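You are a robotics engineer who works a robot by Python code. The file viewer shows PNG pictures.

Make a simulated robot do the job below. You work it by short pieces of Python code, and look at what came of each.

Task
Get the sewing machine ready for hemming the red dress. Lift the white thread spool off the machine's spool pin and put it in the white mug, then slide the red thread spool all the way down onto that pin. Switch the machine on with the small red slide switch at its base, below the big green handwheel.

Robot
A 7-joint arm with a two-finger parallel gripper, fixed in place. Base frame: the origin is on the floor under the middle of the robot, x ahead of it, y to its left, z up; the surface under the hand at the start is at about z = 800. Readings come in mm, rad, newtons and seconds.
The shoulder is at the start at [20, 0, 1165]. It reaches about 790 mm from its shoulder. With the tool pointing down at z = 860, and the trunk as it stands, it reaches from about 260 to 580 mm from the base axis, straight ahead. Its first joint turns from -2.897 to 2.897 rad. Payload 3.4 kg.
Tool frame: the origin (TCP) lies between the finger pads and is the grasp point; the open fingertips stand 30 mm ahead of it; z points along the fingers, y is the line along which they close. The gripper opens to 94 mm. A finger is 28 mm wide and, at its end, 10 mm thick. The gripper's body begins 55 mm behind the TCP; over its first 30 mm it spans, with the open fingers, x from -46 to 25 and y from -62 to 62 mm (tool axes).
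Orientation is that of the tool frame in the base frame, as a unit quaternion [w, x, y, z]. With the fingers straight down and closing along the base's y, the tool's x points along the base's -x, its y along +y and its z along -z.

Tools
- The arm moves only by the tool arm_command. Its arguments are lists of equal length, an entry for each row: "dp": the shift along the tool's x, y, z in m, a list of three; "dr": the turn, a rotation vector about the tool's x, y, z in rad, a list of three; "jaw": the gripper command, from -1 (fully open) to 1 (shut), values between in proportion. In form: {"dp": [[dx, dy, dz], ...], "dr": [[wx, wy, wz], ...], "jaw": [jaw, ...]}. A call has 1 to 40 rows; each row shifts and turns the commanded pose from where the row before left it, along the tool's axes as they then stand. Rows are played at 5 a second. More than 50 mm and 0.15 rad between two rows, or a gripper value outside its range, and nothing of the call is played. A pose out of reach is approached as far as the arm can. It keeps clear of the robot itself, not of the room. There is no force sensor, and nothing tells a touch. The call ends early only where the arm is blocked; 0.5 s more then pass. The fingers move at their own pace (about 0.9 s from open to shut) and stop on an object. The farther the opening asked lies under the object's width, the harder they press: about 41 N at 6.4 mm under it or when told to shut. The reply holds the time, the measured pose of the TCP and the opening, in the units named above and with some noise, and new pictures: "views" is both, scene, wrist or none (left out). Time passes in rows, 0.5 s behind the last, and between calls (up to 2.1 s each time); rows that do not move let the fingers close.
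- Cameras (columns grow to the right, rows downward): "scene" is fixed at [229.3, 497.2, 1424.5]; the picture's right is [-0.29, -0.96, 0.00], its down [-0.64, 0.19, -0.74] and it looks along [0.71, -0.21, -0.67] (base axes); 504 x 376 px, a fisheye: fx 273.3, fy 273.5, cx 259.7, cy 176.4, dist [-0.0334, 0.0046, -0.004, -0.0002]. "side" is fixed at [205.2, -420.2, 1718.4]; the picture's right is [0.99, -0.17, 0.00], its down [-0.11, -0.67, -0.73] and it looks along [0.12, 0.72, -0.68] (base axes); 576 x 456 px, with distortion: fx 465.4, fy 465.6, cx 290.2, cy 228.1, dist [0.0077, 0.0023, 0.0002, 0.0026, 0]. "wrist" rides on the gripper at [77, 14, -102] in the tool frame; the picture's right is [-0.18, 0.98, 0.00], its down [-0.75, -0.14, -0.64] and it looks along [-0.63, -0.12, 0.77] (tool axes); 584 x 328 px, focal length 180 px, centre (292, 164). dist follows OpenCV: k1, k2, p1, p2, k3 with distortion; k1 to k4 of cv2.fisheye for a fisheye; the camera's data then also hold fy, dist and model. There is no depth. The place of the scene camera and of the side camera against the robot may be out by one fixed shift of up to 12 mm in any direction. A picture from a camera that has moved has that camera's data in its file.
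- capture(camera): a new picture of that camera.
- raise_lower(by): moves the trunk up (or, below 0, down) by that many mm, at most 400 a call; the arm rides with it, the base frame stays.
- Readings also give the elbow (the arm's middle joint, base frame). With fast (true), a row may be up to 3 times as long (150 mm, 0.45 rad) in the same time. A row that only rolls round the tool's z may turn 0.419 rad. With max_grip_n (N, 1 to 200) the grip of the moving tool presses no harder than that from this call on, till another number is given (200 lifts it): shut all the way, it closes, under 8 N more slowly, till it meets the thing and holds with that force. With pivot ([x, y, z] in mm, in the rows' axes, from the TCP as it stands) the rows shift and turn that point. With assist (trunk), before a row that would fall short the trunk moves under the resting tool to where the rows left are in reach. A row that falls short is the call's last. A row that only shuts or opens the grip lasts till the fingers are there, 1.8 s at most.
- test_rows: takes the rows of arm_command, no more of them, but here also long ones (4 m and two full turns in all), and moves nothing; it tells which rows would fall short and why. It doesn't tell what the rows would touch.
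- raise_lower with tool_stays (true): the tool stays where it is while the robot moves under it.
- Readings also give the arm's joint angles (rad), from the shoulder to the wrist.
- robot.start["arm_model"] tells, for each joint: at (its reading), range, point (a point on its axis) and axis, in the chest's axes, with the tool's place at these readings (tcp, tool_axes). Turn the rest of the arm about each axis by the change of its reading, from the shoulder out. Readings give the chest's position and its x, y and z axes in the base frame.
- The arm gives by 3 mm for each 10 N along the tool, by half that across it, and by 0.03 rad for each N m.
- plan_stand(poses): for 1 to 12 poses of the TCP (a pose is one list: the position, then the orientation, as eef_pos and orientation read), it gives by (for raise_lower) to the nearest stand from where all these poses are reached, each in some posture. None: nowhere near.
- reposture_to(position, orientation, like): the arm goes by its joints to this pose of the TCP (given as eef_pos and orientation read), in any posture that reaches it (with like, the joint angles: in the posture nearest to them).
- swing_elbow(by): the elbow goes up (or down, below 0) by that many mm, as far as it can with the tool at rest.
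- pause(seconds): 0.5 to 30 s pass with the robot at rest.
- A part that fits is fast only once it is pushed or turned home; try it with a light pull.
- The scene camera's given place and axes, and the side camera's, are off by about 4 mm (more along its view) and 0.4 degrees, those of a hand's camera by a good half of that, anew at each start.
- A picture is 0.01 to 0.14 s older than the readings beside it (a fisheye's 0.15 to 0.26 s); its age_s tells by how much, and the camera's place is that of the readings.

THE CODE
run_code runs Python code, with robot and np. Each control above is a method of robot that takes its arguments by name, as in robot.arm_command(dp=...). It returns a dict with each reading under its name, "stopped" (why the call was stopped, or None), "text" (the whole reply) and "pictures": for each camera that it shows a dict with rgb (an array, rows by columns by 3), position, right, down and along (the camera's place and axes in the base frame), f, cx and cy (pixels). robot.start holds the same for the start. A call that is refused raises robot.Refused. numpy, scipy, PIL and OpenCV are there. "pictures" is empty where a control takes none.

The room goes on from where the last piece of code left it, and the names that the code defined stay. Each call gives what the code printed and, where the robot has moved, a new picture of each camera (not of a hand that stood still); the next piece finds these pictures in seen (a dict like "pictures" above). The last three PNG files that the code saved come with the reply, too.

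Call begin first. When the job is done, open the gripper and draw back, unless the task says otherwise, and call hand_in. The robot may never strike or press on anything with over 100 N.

Request:
begin()

```text
The code runs in /workdir/runs/start0.
time_s: 0.0
eef_pos: [335.6, 88.9, 1399.8]
orientation: [-0.001, 0.0, 1.0, -0.001]
grip_width: 94.1
joint angles: [-0.265, 0.223, 0.007, 0.93, -0.005, 1.988, 0.276]
elbow: [118.9, 27.5, 1472.6]
trunk travel left (down, up): [-284.0, 101.0]
chest position: [2.0, 1.8, 1165.2]
chest axes: [[1.0, 0.0, -0.0011], [0.0, 1.0, -0.001], [0.0011, 0.001, 1.0]]
at 0 s; pictures: scene, wrist, side
```

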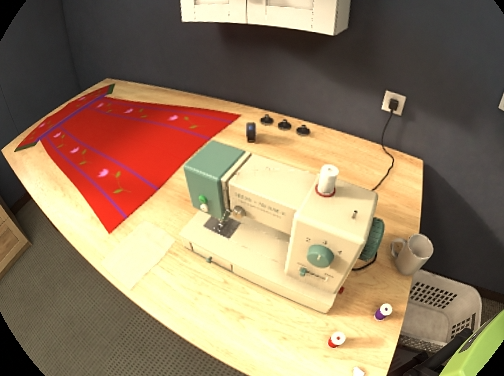

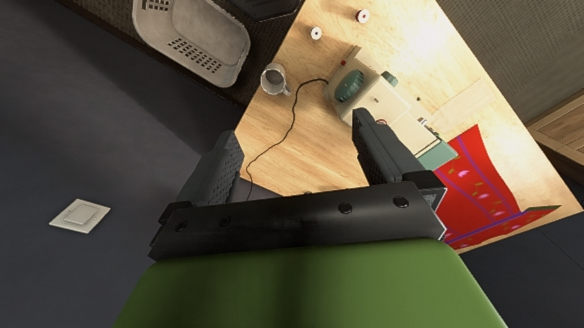

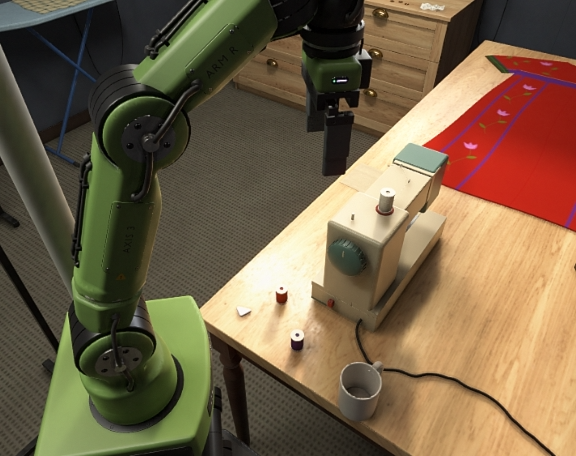

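```python
import numpy as np, cv2
from PIL import Image
s=robot.start
for k,v in s.items():
    if k!='pictures': print(k, v)
for c,p in s['pictures'].items():
    print(c,{k:(v if k!='rgb' else v.shape) for k,v in p.items()})
def crop(p,box,sc,name):
    im=Image.fromarray(p['rgb']).crop(box); im=im.resize((im.width*sc,im.height*sc),Image.BICUBIC); im.save(name)
crop(s['pictures']['scene'],(170,120,470,376),4,'a.png')
crop(s['pictures']['side'],(220,130,470,440),4,'b.png')
crop(s['pictures']['wrist'],(240,0,480,180),5,'c.png')
```

```text
stopped None
text time_s: 0.0
eef_pos: [335.6, 88.9, 1399.8]
orientation: [-0.001, 0.0, 1.0, -0.001]
grip_width: 94.1
joint angles: [-0.265, 0.223, 0.007, 0.93, -0.005, 1.988, 0.276]
elbow: [118.9, 27.5, 1472.6]
trunk travel left (down, up): [-284.0, 101.0]
chest position: [2.0, 1.8, 1165.2]
chest axes: [[1.0, 0.0, -0.0011], [0.0, 1.0, -0.001], [0.0011, 0.001, 1.0]]
time_s 0.0
eef_pos [335.6, 88.9, 1399.8]
orientation [-0.001, 0.0, 1.0, -0.001]
grip_width 94.1
joint angles [-0.265, 0.223, 0.007, 0.93, -0.005, 1.988, 0.276]
elbow [118.9, 27.5, 1472.6]
trunk travel left (down, up) [-284.0, 101.0]
chest position [2.0, 1.8, 1165.2]
chest axes [[1.0, 0.0, -0.0011], [0.0, 1.0, -0.001], [0.0011, 0.001, 1.0]]
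arm_model {'at': [-0.26512, 0.22288, 0.00698, 0.93113, -0.00506, 1.98758, 0.27663], 'range': [[-2.86234, 2.86234], [-1.46608, 2.05949], [-2.56563, 2.56563], [0.03491, 2.56563], [-1.46608, 1.46608], [-2.00713, 2.00713], [-3.00197, 3.00197]], 'point': [[18.9, -1.0, -153.5], [18.7, -1.1, 0.8], [39.2, 4.4, 95.0], [119.5, 26.3, 307.3], [269.2, 67.8, 414.0], [332.3, 85.7, 443.1], [332.4, 85.7, 373.1]], 'axis': [[0.0011, 0.001, -1.0], [-0.262, 0.9651, 0.0007], [0.2123, 0.057, 0.9755], [-0.2686, 0.9633, 0.0022], [0.3905, 0.111, -0.9139], [-0.273, 0.962, 0.0001], [0.0011, 0.0005, -1.0]], 'slides': [False, False, False, False, False, False, False], 'tcp': [332.5, 85.7, 238.1], 'tool_axes': [[-1.0, 0.0, -0.0011], [0.0, 1.0, 0.0005], [0.0011, 0.0005, -1.0]]}
scene {'position': array([ 229.3,  497.2, 1424.5]), 'right': array([-0.2884, -0.9575,  0.    ]), 'down': array([-0.6447,  0.1942, -0.7393]), 'along': array([ 0.7079, -0.2132, -0.6733]), 'f': 273.3, 'cx': 259.7, 'cy': 176.4, 'fy': 273.5, 'dist': array([-0.0334,  0.0046, -0.004 , -0.0002]), 'model': 'fisheye', 'age_s': 0.185, 'rgb': (376, 504, 3)}
wrist {'position': array([ 258.3,  102.4, 1501.9]), 'right': array([ 0.1846,  0.9828, -0.0022]), 'down': array([ 0.7547, -0.1402,  0.6408]), 'along': array([ 0.6295, -0.12  , -0.7677]), 'f': 180.0, 'cx': 292.0, 'cy': 164.0, 'age_s': 0.044, 'rgb': (328, 584, 3)}
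side {'position': array([ 205.2, -420.2, 1718.4]), 'right': array([ 0.9861, -0.166 ,  0.    ]), 'down': array([-0.1131, -0.6722, -0.7317]), 'along': array([ 0.1214,  0.7216, -0.6816]), 'f': 465.4, 'cx': 290.2, 'cy': 228.1, 'fy': 465.6, 'dist': array([0.0077, 0.0023, 0.0002, 0.0026, 0.    ]), 'model': 'radial', 'age_s': 0.038, 'rgb': (456, 576, 3)}
at 0 s; pictures: a.png, b.png, c.png
```

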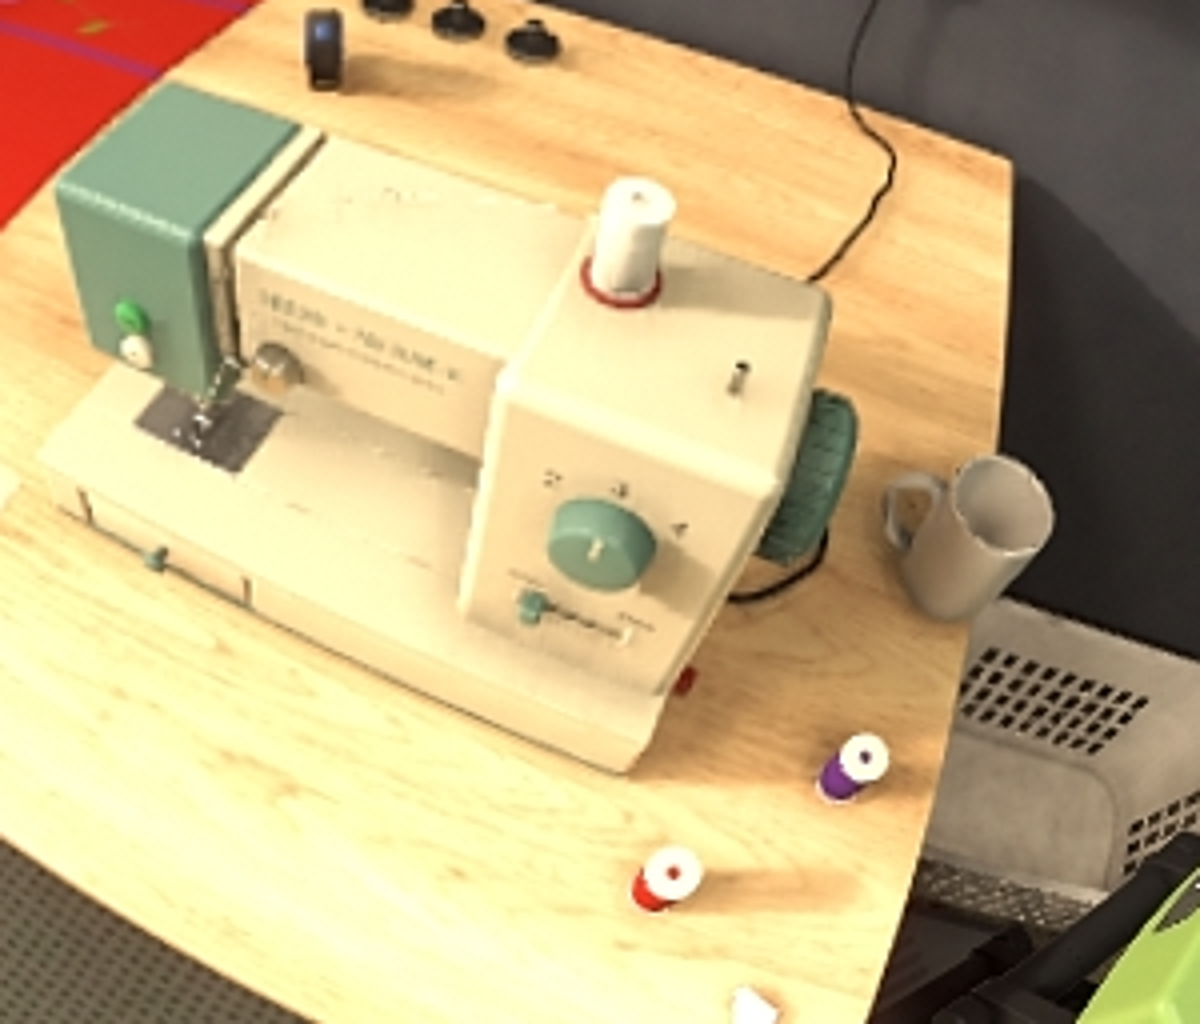

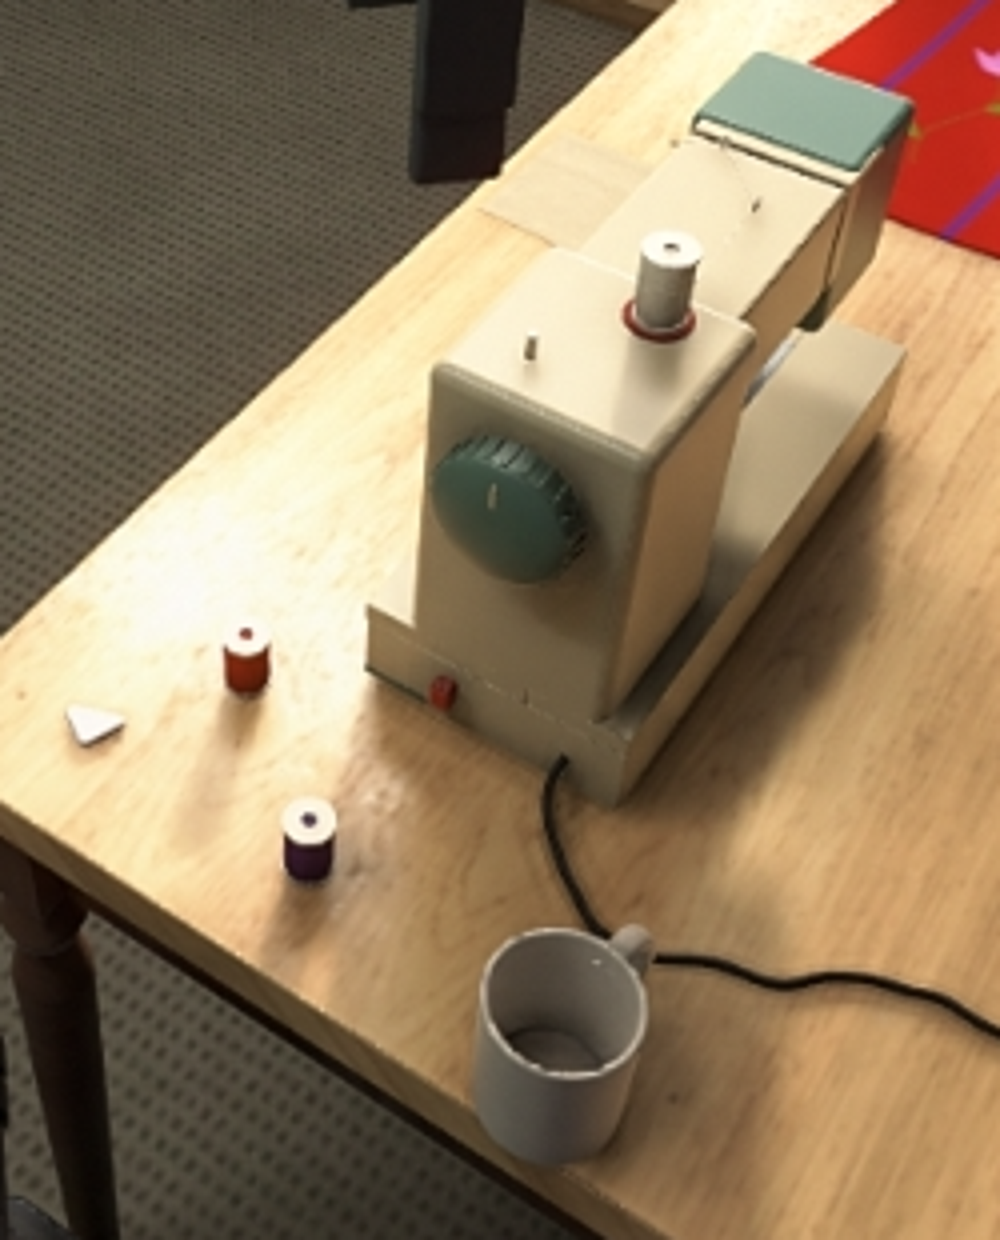

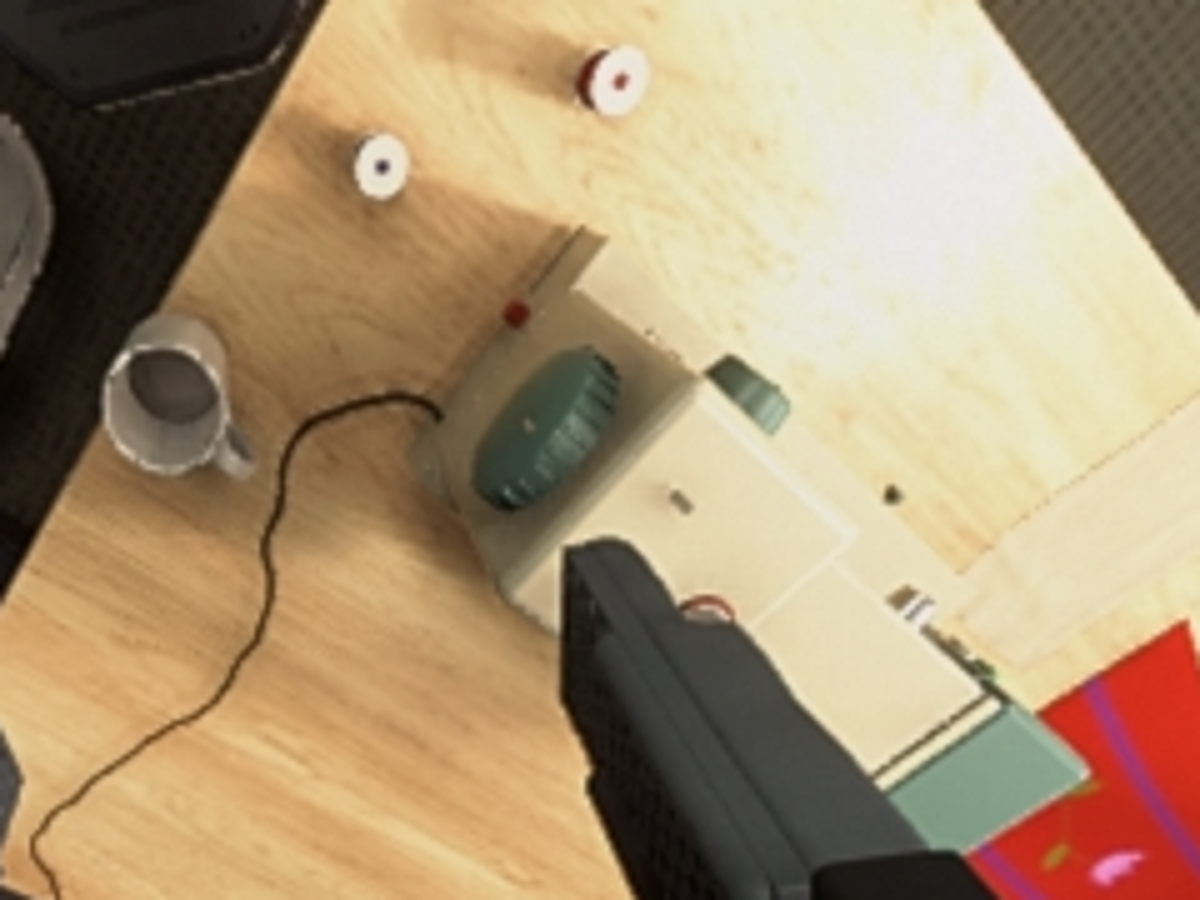

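```python
from scipy.spatial.transform import Rotation as Rot
from scipy.optimize import least_squares
def ray(p,u,v):
    fx=p['f']; fy=p.get('fy',fx)
    K=np.array([[fx,0,p['cx']],[0,fy,p['cy']],[0,0,1.]])
    pt=np.array([[[u,v]]],float)
    m=p.get('model')
    if m=='fisheye': x,y=cv2.fisheye.undistortPoints(pt,K,np.array(p['dist'],float))[0,0]
    elif m=='radial': x,y=cv2.undistortPoints(pt,K,np.array(p['dist'],float))[0,0]
    else: x,y=(u-p['cx'])/fx,(v-p['cy'])/fy
    d=x*np.array(p['right'])+y*np.array(p['down'])+np.array(p['along'])
    return np.array(p['position'],float), d/np.linalg.norm(d)
def proj(p,P):
    P=np.atleast_2d(np.array(P,float))-np.array(p['position'])
    c=np.stack([P@p['right'],P@p['down'],P@p['along']],1)
    fx=p['f']; fy=p.get('fy',fx)
    K=np.array([[fx,0,p['cx']],[0,fy,p['cy']],[0,0,1.]])
    m=p.get('model')
    if m=='fisheye': o=cv2.fisheye.projectPoints(c[None],np.zeros(3),np.zeros(3),K,np.array(p['dist'],float))[0][0]
    elif m=='radial': o=cv2.projectPoints(c,np.zeros(3),np.zeros(3),K,np.array(p['dist'],float))[0][:,0]
    else: o=np.stack([c[:,0]/c[:,2]*fx+p['cx'],c[:,1]/c[:,2]*fy+p['cy']],1)
    return o if len(o)>1 else o[0]
def tri(obs):
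    A=np.zeros((3,3));b=np.zeros(3);rs=[]
    for p,u,v in obs:
        o,d=ray(p,u,v);M=np.eye(3)-np.outer(d,d);A+=M;b+=M@o;rs.append((o,M))
    X=np.linalg.solve(A,b)
    return X.round(1),[round(float(np.linalg.norm(M@(X-o))),1) for o,M in rs]
def onz(p,u,v,z):
    o,d=ray(p,u,v); return (o+d*(z-o[2])/d[2]).round(1)
P0=s['pictures'];sc,sd,wr=P0['scene'],P0['side'],P0['wrist']
def A(x,y): return (sc,170+(x+.5)/4-.5,120+(y+.5)/4-.5)
def B(x,y): return (sd,220+(x+.5)/4-.5,130+(y+.5)/4-.5)
def C(x,y): return (wr,240+(x+.5)/5-.5,(y+.5)/5-.5)
print('white top',tri([A(638,198),B(671,247)]))
print('red top',tri([A(673,873),B(246,634),C(621,80)]),tri([A(673,873),B(246,634)]))
print('purple top',tri([A(865,756),B(309,820),C(382,166)]),tri([A(865,756),B(309,820)]))
print('mug rim',tri([A(1002,505),B(563,1002),C(165,410)]))
print('switch',tri([A(686,680),B(443,692),C(516,314)]))
print('winder top',tri([A(743,366),B(531,339),C(686,508)]))
print('felt',tri([A(621,279),B(660,317)]))
print('corner base bottom',tri([A(625,772),B(367,670),C(582,227)]))
print('corner top',tri([A(778,484),B(436,368),C(702,378)]))
print('corner top back',tri([A(826,290),B(645,460),C(505,590)]))
```

```text
white top (array([ 525.3,  283.6, 1125.8]), [1.1, 1.1])
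red top (array([302.6, 300.2, 842.1]), [1.7, 1.5, 3.1]) (array([304.1, 300.5, 842.1]), [0.1, 0.1])
purple top (array([317.2, 163.3, 842.4]), [2.4, 1.0, 3.4]) (array([318.9, 163.5, 842.4]), [0.7, 0.7])
mug rim (array([413.5,   9.2, 891.4]), [2.2, 0.8, 3.1])
switch (array([411.6, 241.7, 836.9]), [1.5, 1.4, 2.8])
winder top (array([ 448.8,  264.6, 1090.9]), [2.5, 0.8, 2.6])
felt (array([ 525.5,  283.5, 1077.9]), [0.1, 0.1])
corner base bottom (array([376.8, 289.9, 806.4]), [3.2, 1.1, 4.1])
corner top (array([ 399.7,  270.6, 1073.6]), [2.6, 2.4, 4.4])
corner top back (array([ 486.1,  186.4, 1073.5]), [4.0, 0.8, 4.7])
at 0 s; pictures: none, as the robot has not moved
```

```python
def Rq(q): return Rot.from_quat([q[1],q[2],q[3],q[0]]).as_matrix()
def qR(R):
    q=Rot.from_matrix(R).as_quat(); return [float(q[3]),float(q[0]),float(q[1]),float(q[2])]
def ori(az,tilt,roll=0):
    t=np.radians(tilt)
    R=np.array([[-np.cos(t),0,-np.sin(t)],[0,1,0],[np.sin(t),0,-np.cos(t)]]).T
    return Rot.from_euler('z',az,degrees=True).as_matrix()@R@Rot.from_euler('z',roll,degrees=True).as_matrix()
ST={'p':np.array(s['eef_pos']),'R':Rq(s['orientation']),'jaw':-1.0,'r':s}
def upd(r):
    ST['r']=r; ST['p']=np.array(r['eef_pos']); ST['R']=Rq(r['orientation'])
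def rows(p0,R0,way,step=25,rstep=0.1):
    dp=[];dr=[];p=np.array(p0,float);R=R0.copy()
    for p1,R1 in way:
        p1=np.array(p1,float)
        rv=Rot.from_matrix(R.T@R1).as_rotvec()
        n=max(1,int(np.ceil(max(np.linalg.norm(p1-p)/step,np.linalg.norm(rv)/rstep))))
        d=(p1-p)/n
        for i in range(n):
            dp.append((R.T@d/1000).tolist()); dr.append((rv/n).tolist())
            R=R@Rot.from_rotvec(rv/n).as_matrix()
        p=p1
    return dp,dr
def show(r):
    print('t',r['time_s'],'pos',r['eef_pos'],'q',r['orientation'],'w',r['grip_width'],'stopped',r['stopped']); print('  joints',r['joint angles'],'elbow',r['elbow'],'chest',r['chest position'])
def test(way,p0=None,R0=None):
    dp,dr=rows(ST['p'] if p0 is None else p0,ST['R'] if R0 is None else R0,way,step=50,rstep=0.15)
    r=robot.test_rows(dp=dp,dr=dr,jaw=[ST['jaw']]*len(dp)); print(r['text'])
for tilt in (0,10,15,20,25,30,45):
    R=ori(30,tilt)
    poses=[[525,283,1112]+qR(R),[525,283,1190]+qR(R)]
    print(tilt,robot.plan_stand(poses=poses)['text'])
    R2=ori(45,tilt)
    print('   red',robot.plan_stand(poses=[[303,300,835]+qR(R2),[303,300,950]+qR(R2)])['text'])
```

```text
0 by: None
   red by: 0.0
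10 by: None
   red by: 0.0
15 by: 100.0
   red by: 0.0
20 by: 100.0
   red by: 0.0
25 by: 100.0
   red by: 0.0
30 by: 100.0
   red by: 0.0
45 by: 0.0
   red by: 0.0
at 0 s; pictures: scene, wrist, side
```

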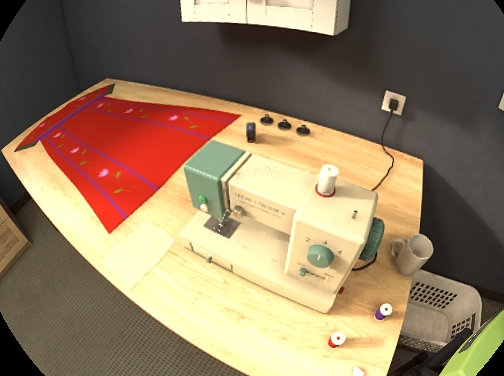

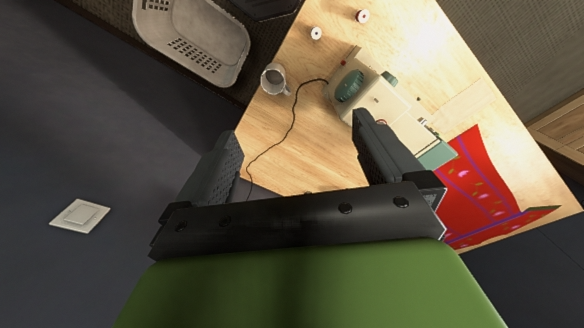

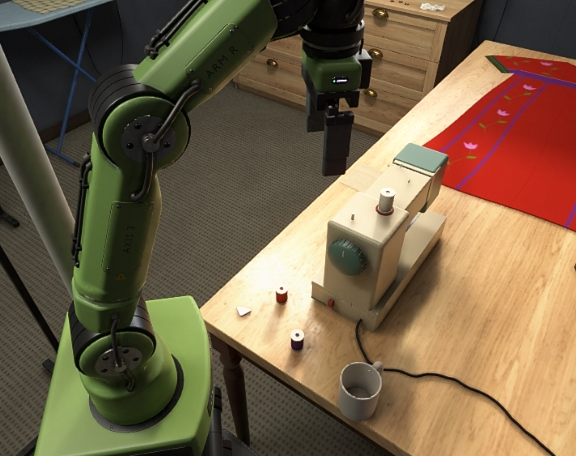

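```python
def go(way,step=25,rstep=0.1,jaw=None,views='both',hold=0,**kw):
    if jaw is not None: ST['jaw']=jaw
    dp,dr=rows(ST['p'],ST['R'],way,step,rstep)
    for i in range(hold): dp.append([0,0,0]);dr.append([0,0,0])
    while dp:
        a,b=dp[:40],dr[:40];dp,dr=dp[40:],dr[40:]
        r=robot.arm_command(dp=a,dr=b,jaw=[ST['jaw']]*len(a),views=(views if not dp else 'none'),**kw); upd(r)
        if r['stopped']: print(r['text']);break
    show(r)
    p1,R1=way[-1]
    print('  err',(ST['p']-np.array(p1)).round(1),'rot',np.degrees(Rot.from_matrix(ST['R']@R1.T).as_rotvec()).round(2))
    return r
r=robot.raise_lower(by=90); upd(r); show(r)
Rw=ori(30,30)
W=np.array([525.4,283.5,1112])
look=W-110*Rw[:,2]
print(look)
test([(look,Rw)])
```

```text
t 1.6 pos [336.5, 88.5, 1489.9] q [-0.002, 0.0, 1.0, -0.002] w 94.1 stopped None
  joints [-0.267, 0.222, 0.003, 0.939, -0.005, 1.983, 0.276] elbow [122.2, 28.3, 1563.2] chest [1.4, 0.9, 1255.9]
[ 477.76860279  256.         1207.26279442]
every row is in reach
at 2 s; pictures: scene, wrist, side
```

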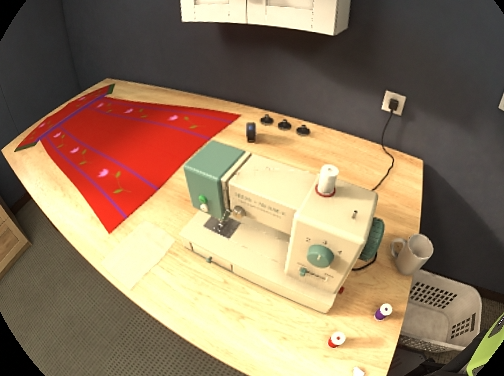

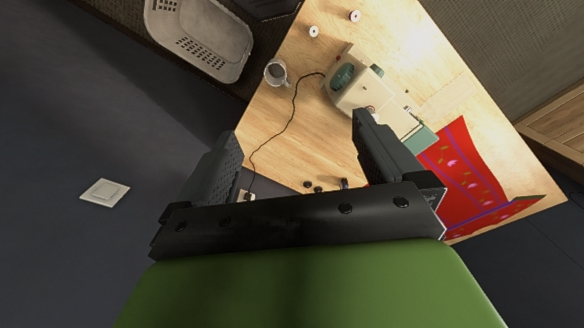

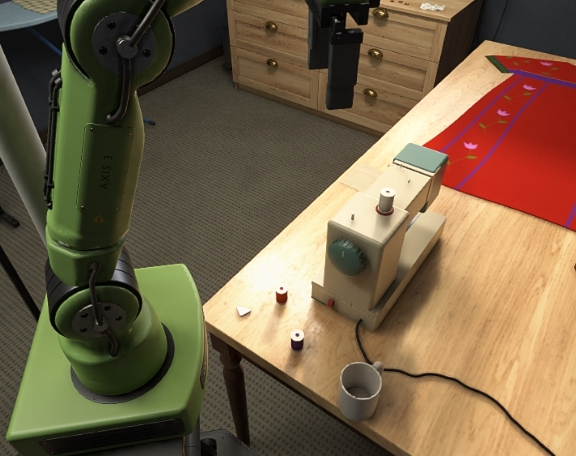

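```python
r=go([(look,Rw)])
L1=r['pictures']
crop(L1['wrist'],(200,20,420,200),5,'a.png')
```

```text
t 5.8 pos [476.5, 256.2, 1210.1] q [0.251, -0.249, 0.933, 0.067] w 94.1 stopped None
  joints [-0.569, 0.529, -0.113, 1.689, -0.082, 0.398, 0.017] elbow [184.5, 102.9, 1514.6] chest [1.3, 1.8, 1254.9]
  err [-1.3  0.2  2.8] rot [ 0.06 -0.1  -0.11]
at 6 s; pictures: scene, wrist, side, a.png
```

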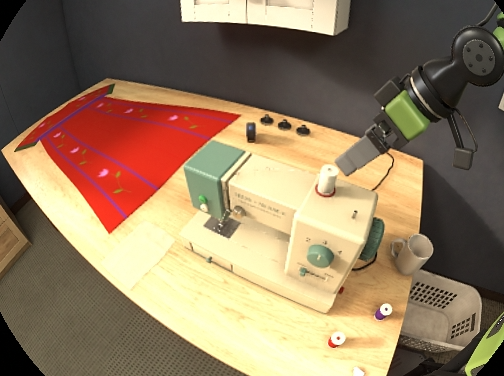

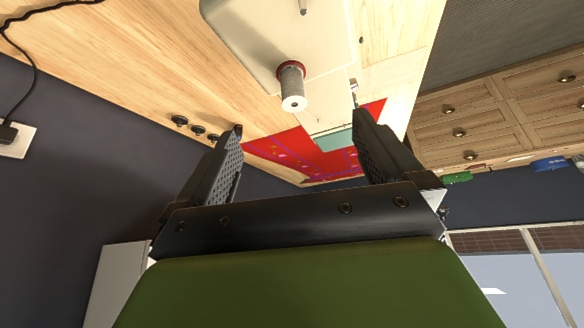

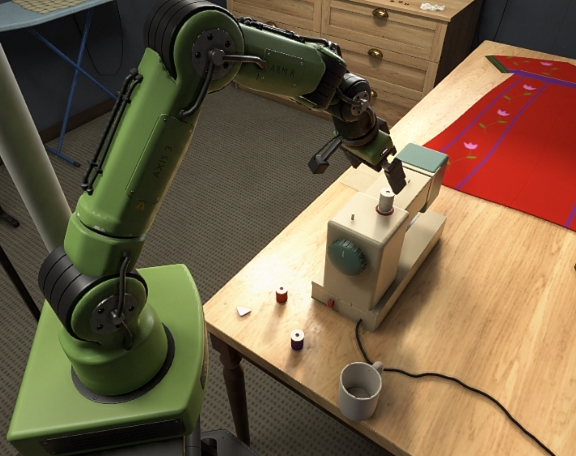

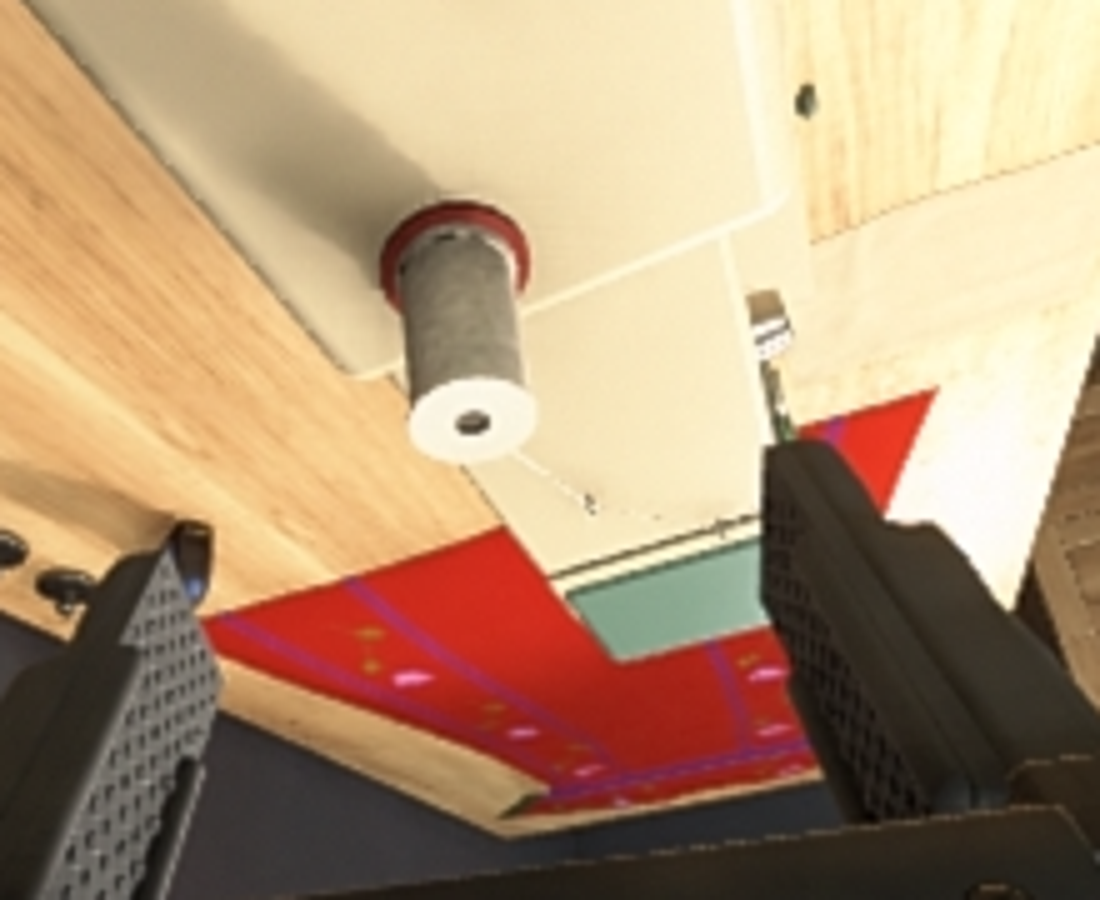

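```python
V=[L1['wrist']]
for pos,R in [(W-75*Rw[:,2]+np.array([0,0,10]),ori(30,30)),(W+np.array([-10,-5,85]),ori(30,20)),(W+np.array([-25,-30,80]),ori(65,30)),(W+np.array([-40,5,80]),ori(-5,30))]:
    r=go([(pos,R)],hold=2); V.append(r['pictures']['wrist'])
def tile(ims,name,cols=2):
    w=max(i.width for i in ims);h=max(i.height for i in ims);n=len(ims);rws=(n+cols-1)//cols
    T=Image.new('RGB',(w*cols,h*rws))
    for k,i in enumerate(ims): T.paste(i,((k%cols)*w,(k//cols)*h))
    T.save(name)
def cut(p,P,half=40,sc=6):
    u,v=proj(p,P);u=int(round(u));v=int(round(v))
    im=Image.fromarray(p['rgb']).crop((u-half,v-half,u+half,v+half)).resize((2*half*sc,2*half*sc),Image.BICUBIC)
    return im,(u-half,v-half)
cs=[cut(p,[525,283,1105],40,6) for p in V]
print([c[1] for c in cs]); tile([c[0] for c in cs],'a.png',3)
```

```text
t 6.8 pos [493.3, 263.9, 1186.5] q [0.251, -0.249, 0.933, 0.067] w 94.1 stopped None
  joints [-0.562, 0.616, -0.106, 1.627, -0.084, 0.372, 0.021] elbow [201.2, 110.5, 1498.2] chest [1.4, 1.8, 1254.9]
  err [ 0.4 -0.9 -0.5] rot [ 0.06 -0.1  -0.11]
t 7.8 pos [515.5, 278.2, 1197.9] q [0.165, -0.257, 0.951, 0.046] w 94.1 stopped None
  joints [-0.536, 0.763, -0.082, 1.225, -0.105, 0.805, 0.049] elbow [234.7, 125.4, 1466.0] chest [1.4, 1.8, 1254.9]
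  err [ 0.1 -0.3  0.9] rot [-0.    0.31  0.27]
t 10.5 pos [500.8, 254.1, 1192.4] q [0.22, -0.518, 0.815, 0.138] w 94.1 stopped None
  joints [-0.318, 0.705, -0.072, 1.442, -0.52, 0.562, -0.482] elbow [245.2, 73.8, 1476.9] chest [3.1, 2.2, 1254.7]
  err [0.4 0.6 0.4] rot [ 0.02 -0.2  -0.17]
t 13.7 pos [484.3, 288.6, 1191.9] q [0.259, 0.043, 0.965, -0.012] w 94.1 stopped None
  joints [-0.798, 0.71, -0.084, 1.44, 0.396, 0.585, 0.545] elbow [189.1, 166.3, 1478.7] chest [1.6, 2.7, 1256.1]
  err [-1.1  0.1 -0.1] rot [-0.05 -0.05 -0.12]
[(252, 54), (251, 58), (248, 47), (242, 55), (248, 57)]
at 14 s; pictures: scene, wrist, side, a.png
```

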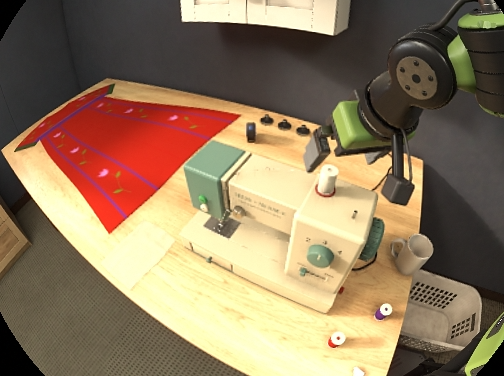

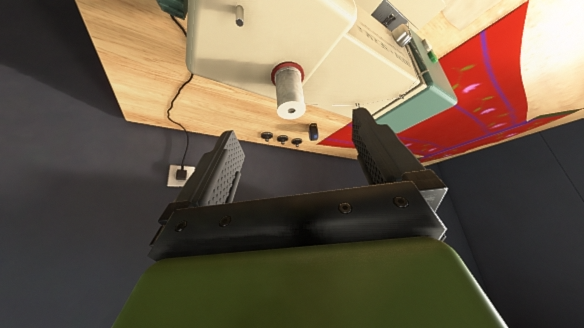

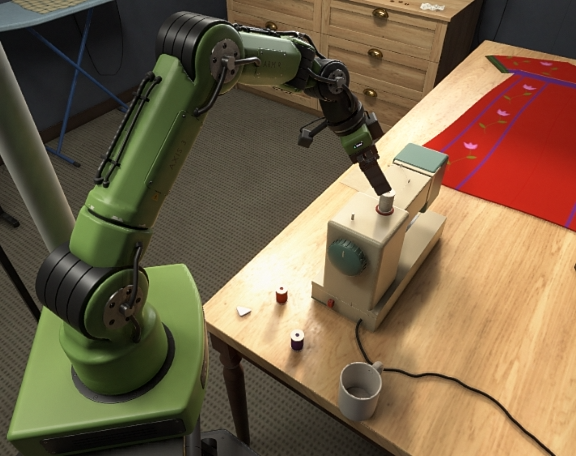

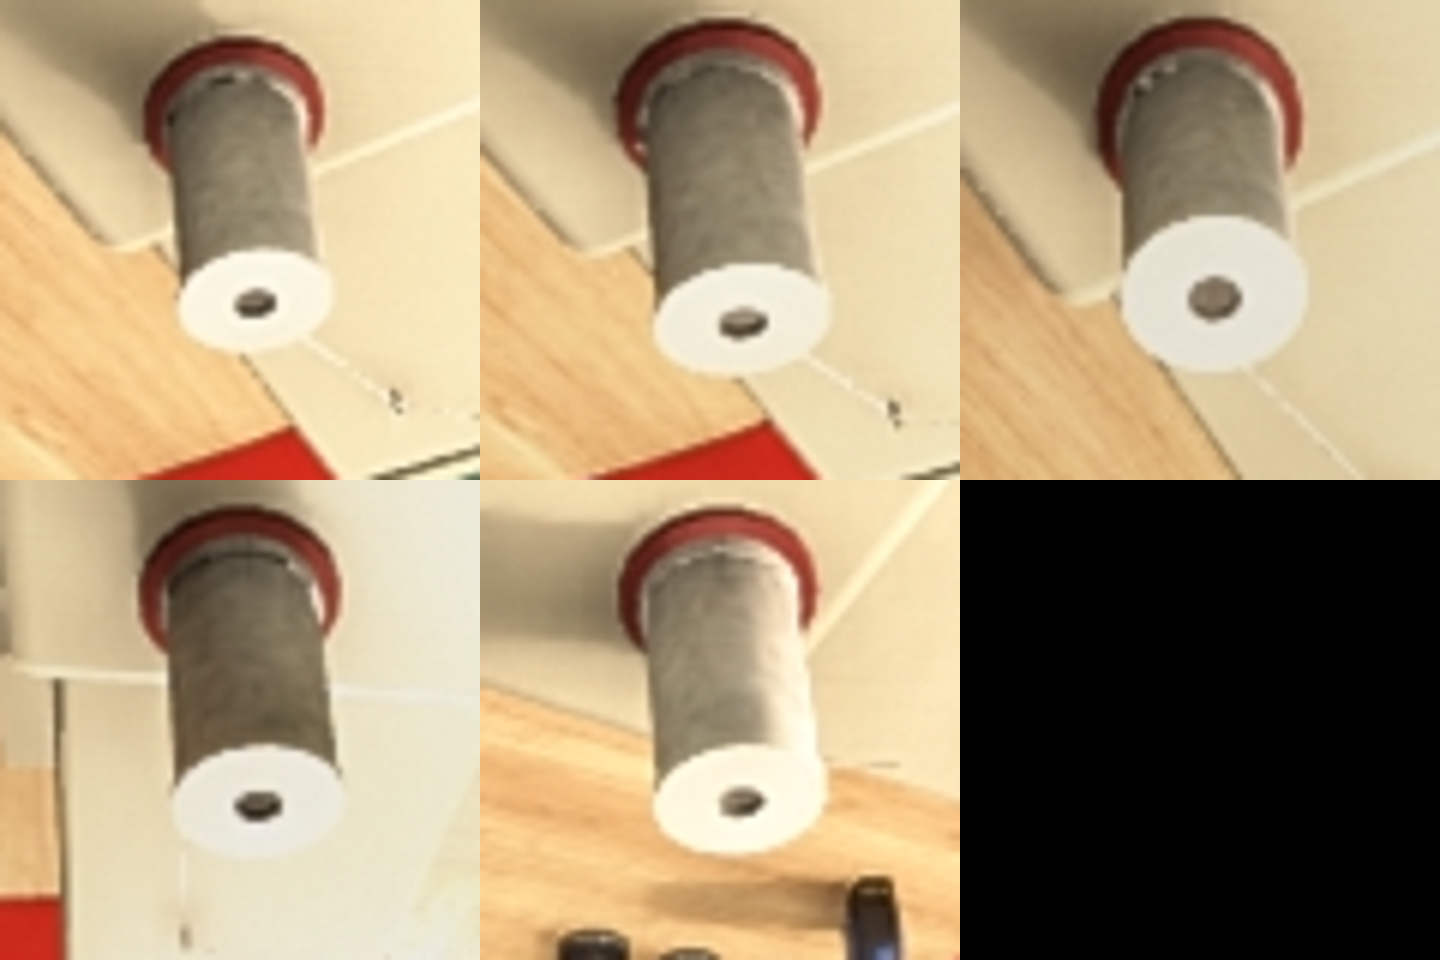

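```python
def px(c,x,y,sc=6,k=0,cols=3,half=40):
    x-=(k%cols)*2*half*sc; y-=(k//cols)*2*half*sc
    return c[1][0]+(x+.5)/sc-.5, c[1][1]+(y+.5)/sc-.5
pts=[(255,302),(743,323),(1215,298),(258,805),(741,801)]
obsW=[(V[k],)+px(cs[k],*pts[k],k=k) for k in range(5)]
X,res=tri(obsW);print(X,res)
for k,(l,rr) in enumerate([((179,308),(332,292)),((653,328),(831,310)),((1122,298),(1308,290)),((173,806),(344,796)),((653,806),(827,793))]):
    a=onz(V[k],*px(cs[k],*l,k=k),X[2]);b=onz(V[k],*px(cs[k],*rr,k=k),X[2]);print(np.linalg.norm(a-b),(a+b)/2)
# hole
a=onz(V[2],*px(cs[2],1188,298,k=2),X[2]);b=onz(V[2],*px(cs[2],1242,298,k=2),X[2]);print('hole',np.linalg.norm(a-b))
pts=[(235,112),(720,102),(1201,118),(240,592),(718,594)]
print('felt',tri([(V[k],)+px(cs[k],*pts[k],k=k) for k in range(5)]))
```

```text
[ 523.7  284.2 1122.2] [1.9, 0.7, 0.7, 0.3, 1.5]
29.662265591151346 [ 521.1   282.15 1122.2 ]
30.47704053873998 [ 523.5   284.45 1122.2 ]
30.150456049618835 [ 522.1   283.75 1122.2 ]
29.72490538252392 [ 523.25  283.9  1122.2 ]
30.90064724241222 [ 525.5   284.45 1122.2 ]
hole 8.793179174792229
felt (array([ 522.9,  284.1, 1074.2]), [1.8, 0.8, 1.1, 0.4, 2.3])
at 14 s; pictures: none, as the robot has not moved
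```

```python
r=go([(W+np.array([-40,-23,95]),Rw)],hold=1)
for i in range(6):
    c=robot.capture(camera='wrist'); print({k:c[k] for k in c if k in('eef_pos','orientation','time_s','grip_width')}, c['pictures']['wrist']['position'], c['pictures']['wrist']['along'])
def grip(j,n=5,views='wrist',**kw):
    ST['jaw']=j
    r=robot.arm_command(dp=[[0,0,0]]*n,dr=[[0,0,0]]*n,jaw=[j]*n,views=views,**kw); upd(r); show(r); return r
r=grip(1.0); Fc=r['pictures']['wrist']; Pc=ST['p'].copy();Rc=ST['R'].copy()
r=grip(0.35); Fh=r['pictures']['wrist']; wh=r['grip_width']
from PIL import ImageDraw
def overlay(p,pts,box,sc,col=(0,255,255)):
    im=Image.fromarray(p['rgb']).crop(box); im=im.resize((im.width*sc,im.height*sc),Image.BICUBIC); d=ImageDraw.Draw(im)
    for u,v in np.atleast_2d(proj(p,pts)):
        x=(u-box[0]+.5)*sc-.5;y=(v-box[1]+.5)*sc-.5; d.ellipse((x-2,y-2,x+2,y+2),fill=col)
    return im
T=lambda q:[Pc+Rc@np.array(a) for a in q]
i1=overlay(Fc,T([(14,0,30),(-14,0,30),(14,10,30),(14,-10,30),(14,0,0),(14,0,-30)]),(230,80,360,220),7)
i2=overlay(Fh,T([(14,wh/2,30),(-14,wh/2,30),(14,-wh/2,30),(-14,-wh/2,30),(14,wh/2,0),(14,-wh/2,0),(0,0,0)]),(230,80,360,220),7)
tile([i1,i2],'a.png')
```

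```text
t 15.4 pos [486.5, 260.3, 1206.5] q [0.249, -0.252, 0.933, 0.069] w 94.1 stopped None
  joints [-0.541, 0.562, -0.073, 1.639, -0.066, 0.415, 0.007] elbow [193.8, 101.9, 1507.2] chest [2.3, -0.3, 1255.0]
  err [ 1.1 -0.2 -0.5] rot [0.13 0.15 0.28]
{} [ 376.9  213.4 1255.7] [ 0.8623  0.3669 -0.349 ]
{} [ 376.9  213.4 1255.7] [ 0.8623  0.3669 -0.349 ]
{} [ 376.9  213.4 1255.7] [ 0.8623  0.3669 -0.349 ]
{} [ 376.9  213.4 1255.7] [ 0.8623  0.3669 -0.349 ]
{} [ 376.9  213.4 1255.7] [ 0.8623  0.3669 -0.349 ]
{} [ 376.9  213.4 1255.7] [ 0.8623  0.3669 -0.349 ]
t 17.5 pos [486.3, 260.8, 1206.4] q [0.25, -0.252, 0.932, 0.069] w 0.0 stopped None
  joints [-0.541, 0.562, -0.073, 1.642, -0.066, 0.41, 0.005] elbow [192.2, 99.5, 1510.1] chest [1.3, 2.1, 1256.0]
t 19.3 pos [484.8, 260.8, 1207.5] q [0.25, -0.252, 0.932, 0.069] w 30.9 stopped None
  joints [-0.543, 0.562, -0.073, 1.641, -0.065, 0.412, 0.005] elbow [192.2, 99.5, 1510.1] chest [1.3, 2.1, 1256.0]
at 19 s; pictures: scene, wrist, side, a.png
```

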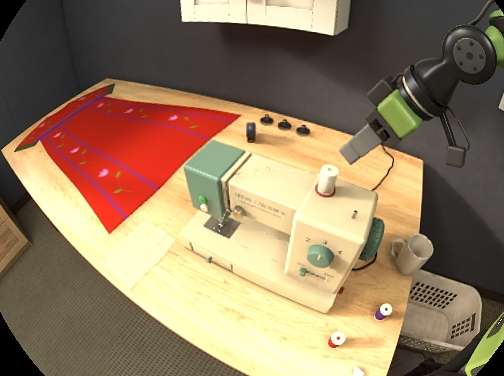

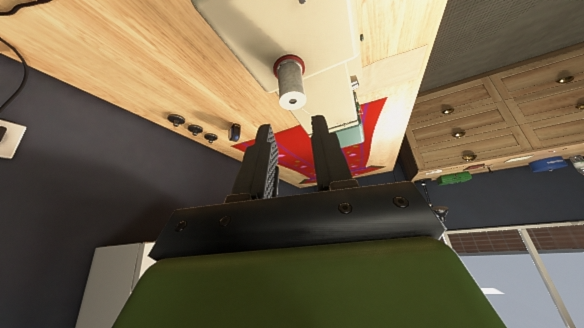

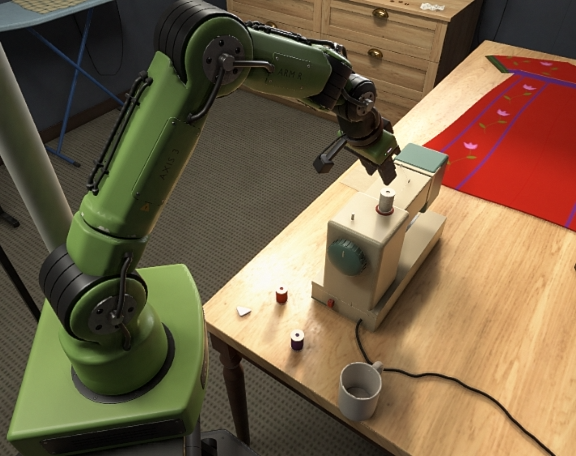

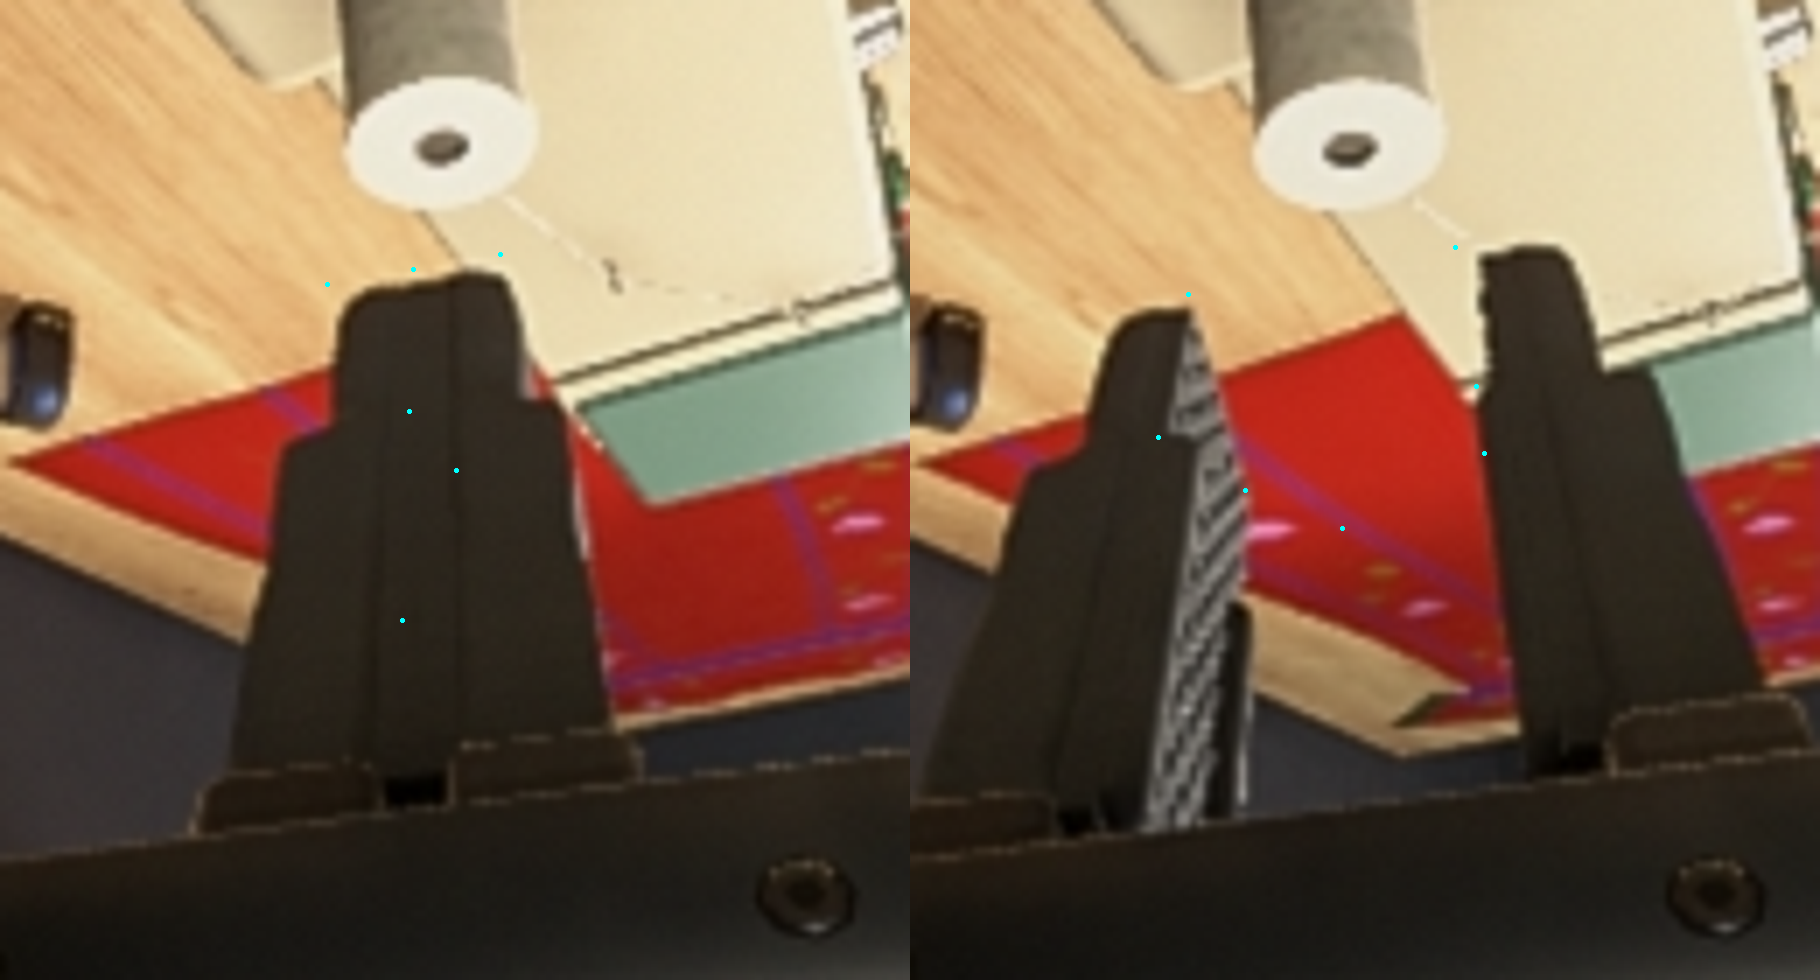

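```python
def mount_of(r):
    p=r['pictures']['wrist'];R=Rq(r['orientation']);R=Rot.from_matrix(R).as_matrix()
    return R.T@(p['position']-np.array(r['eef_pos'])), R.T@np.stack([p['right'],p['down'],p['along']],1)
m1=mount_of(r); m0=mount_of(s); print(m1,m0)
MT=(m1[0]+m0[0])/2; MR=Rot.from_matrix([m1[1],m0[1]]).mean().as_matrix()
def avg(n=6,quiet=True):
    ps=[];Rs=[]
    for i in range(n):
        r=robot.pause(seconds=0.5); ps.append(r['eef_pos']);Rs.append(Rq(r['orientation']))
    ST['p']=np.mean(ps,0);ST['R']=Rot.from_matrix(Rs).mean().as_matrix();ST['r']=r
    if not quiet: print('avg',ST['p'].round(2),'sd',np.std(ps,0).round(2),'w',r['grip_width'])
    return ST['p'].copy(),ST['R'].copy()
def cam(view,MT_=None,MR_=None):
    MT_=MT if MT_ is None else MT_; MR_=MR if MR_ is None else MR_
    Rc=view['R']@MR_
    return dict(rgb=view['rgb'],position=view['p']+view['R']@MT_,right=Rc[:,0],down=Rc[:,1],along=Rc[:,2],f=180.,cx=292.,cy=164.)
def snap(n=6,k=3):
    p,R=avg(n,quiet=False)
    ims=[robot.capture(camera='wrist')['pictures']['wrist']['rgb'].astype(float) for i in range(k)]
    return dict(p=p,R=R,rgb=np.mean(ims,0).round().astype(np.uint8))
r=grip(-1.0)
avg(6,False)
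S=np.array([523.5,284,1122.])
plan=[(ori(30,30),(0,0,75)),(ori(75,30),(-10,-10,75)),(ori(-15,30),(-10,0,75)),(ori(30,18),(0,0,65)),(ori(30,50),(-30,-15,60)),(ori(30,30),(-40,35,75)),(ori(30,30),(10,-65,75))]
test([(S+np.array(o),R) for R,o in plan])
```

```text
(array([  75.87647603,   14.04733122, -101.2063875 ]), array([[-1.84206851e-01, -7.52946945e-01, -6.31808997e-01],
       [ 9.82871357e-01, -1.40881871e-01, -1.18718043e-01],
       [ 3.18386734e-04, -6.42804735e-01,  7.65981872e-01]])) (array([  77.50407199,   13.29592801, -101.97199186]), array([[-1.84602065e-01, -7.53417174e-01, -6.31034378e-01],
       [ 9.82802065e-01, -1.41482826e-01, -1.18465622e-01],
       [-1.34804130e-04, -6.42026434e-01,  7.66677931e-01]]))
t 21.3 pos [484.8, 260.8, 1207.4] q [0.252, -0.252, 0.932, 0.068] w 94.1 stopped None
  joints [-0.543, 0.56, -0.073, 1.644, -0.063, 0.408, 0.003] elbow [192.2, 99.5, 1510.1] chest [1.3, 2.1, 1256.0]
avg [ 484.7  260.8 1207.4] sd [0. 0. 0.] w 94.1
every row is in reach
at 24 s; pictures: scene, wrist, side
```

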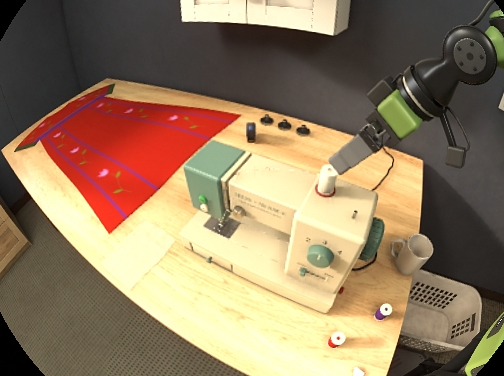

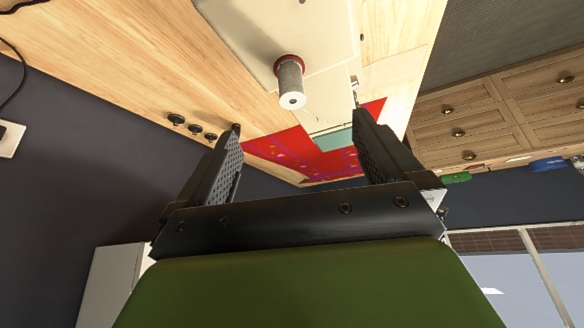

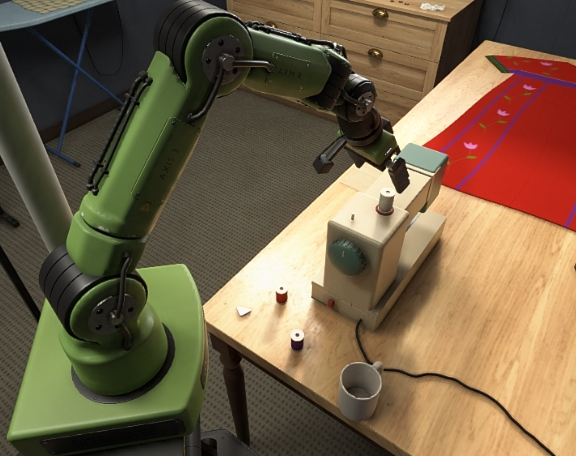

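```python
CMD={'p':np.array([485.9,260.6,1206.8]),'R':Rot.from_matrix(Rq([0.2503,-0.252,0.9323,0.0688])).as_matrix()}
LOG=[]
def go(way,step=25,rstep=0.1,jaw=None,views='both',hold=0,quiet=False,**kw):
    if jaw is not None: ST['jaw']=jaw
    dp,dr=rows(CMD['p'],CMD['R'],way,step,rstep)
    for i in range(hold): dp.append([0,0,0]);dr.append([0,0,0])
    while dp:
        a,b=dp[:40],dr[:40];dp,dr=dp[40:],dr[40:]
        r=robot.arm_command(dp=a,dr=b,jaw=[ST['jaw']]*len(a),views=(views if not dp else 'none'),**kw); upd(r)
        if r['stopped']: print(r['text']);break
    p1,R1=way[-1]
    e=ST['p']-np.array(p1);er=np.degrees(Rot.from_matrix(ST['R']@R1.T).as_rotvec())
    if r['stopped']: CMD['p']=ST['p'].copy();CMD['R']=ST['R'].copy()
    else: CMD['p']=np.array(p1,float);CMD['R']=R1.copy();LOG.append((e,er))
    if not quiet: show(r)
    print('  err',e.round(1),'rot',er.round(2),'w',r['grip_width'])
    return r
def view(r):
    w=r['pictures']['wrist']
    ims=[w['rgb'].astype(float)]+[robot.capture(camera='wrist')['pictures']['wrist']['rgb'].astype(float) for i in range(2)]
    return dict(p=CMD['p'].copy(),R=CMD['R'].copy(),pm=ST['p'].copy(),Rm=ST['R'].copy(),w=w,rgb=np.mean(ims,0).round().astype(np.uint8))
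VS=[]
for R,o in plan:
    r=go([(S+np.array(o),R)],hold=2,quiet=True,views='wrist'); VS.append(view(r))
cs=[cut(cam(v),[523.5,284,1105],40,5) for v in VS]
tile([c[0] for c in cs],'a.png',4)
```

```text
err [-0.4 -1.1 -0.9] rot [ 0.09 -0.09 -0.22] w 94.1
  err [-0.1  1.  -1.8] rot [-0.2  -0.3   0.19] w 94.1
  err [ 0.1 -0.8  0.1] rot [0.09 0.07 0.03] w 94.1
  err [-0.8 -0.7 -0.4] rot [0.02 0.13 0.06] w 94.1
  err [-0.4 -0.6 -1.6] rot [-0.05  0.15 -0.08] w 94.1
  err [-0.2 -0.5 -0.8] rot [-0.11 -0.14  0.07] w 94.1
  err [-0.3 -1.7 -0.1] rot [-0.1  -0.17  0.1 ] w 94.1
at 39 s; pictures: scene, wrist, side, a.png
```

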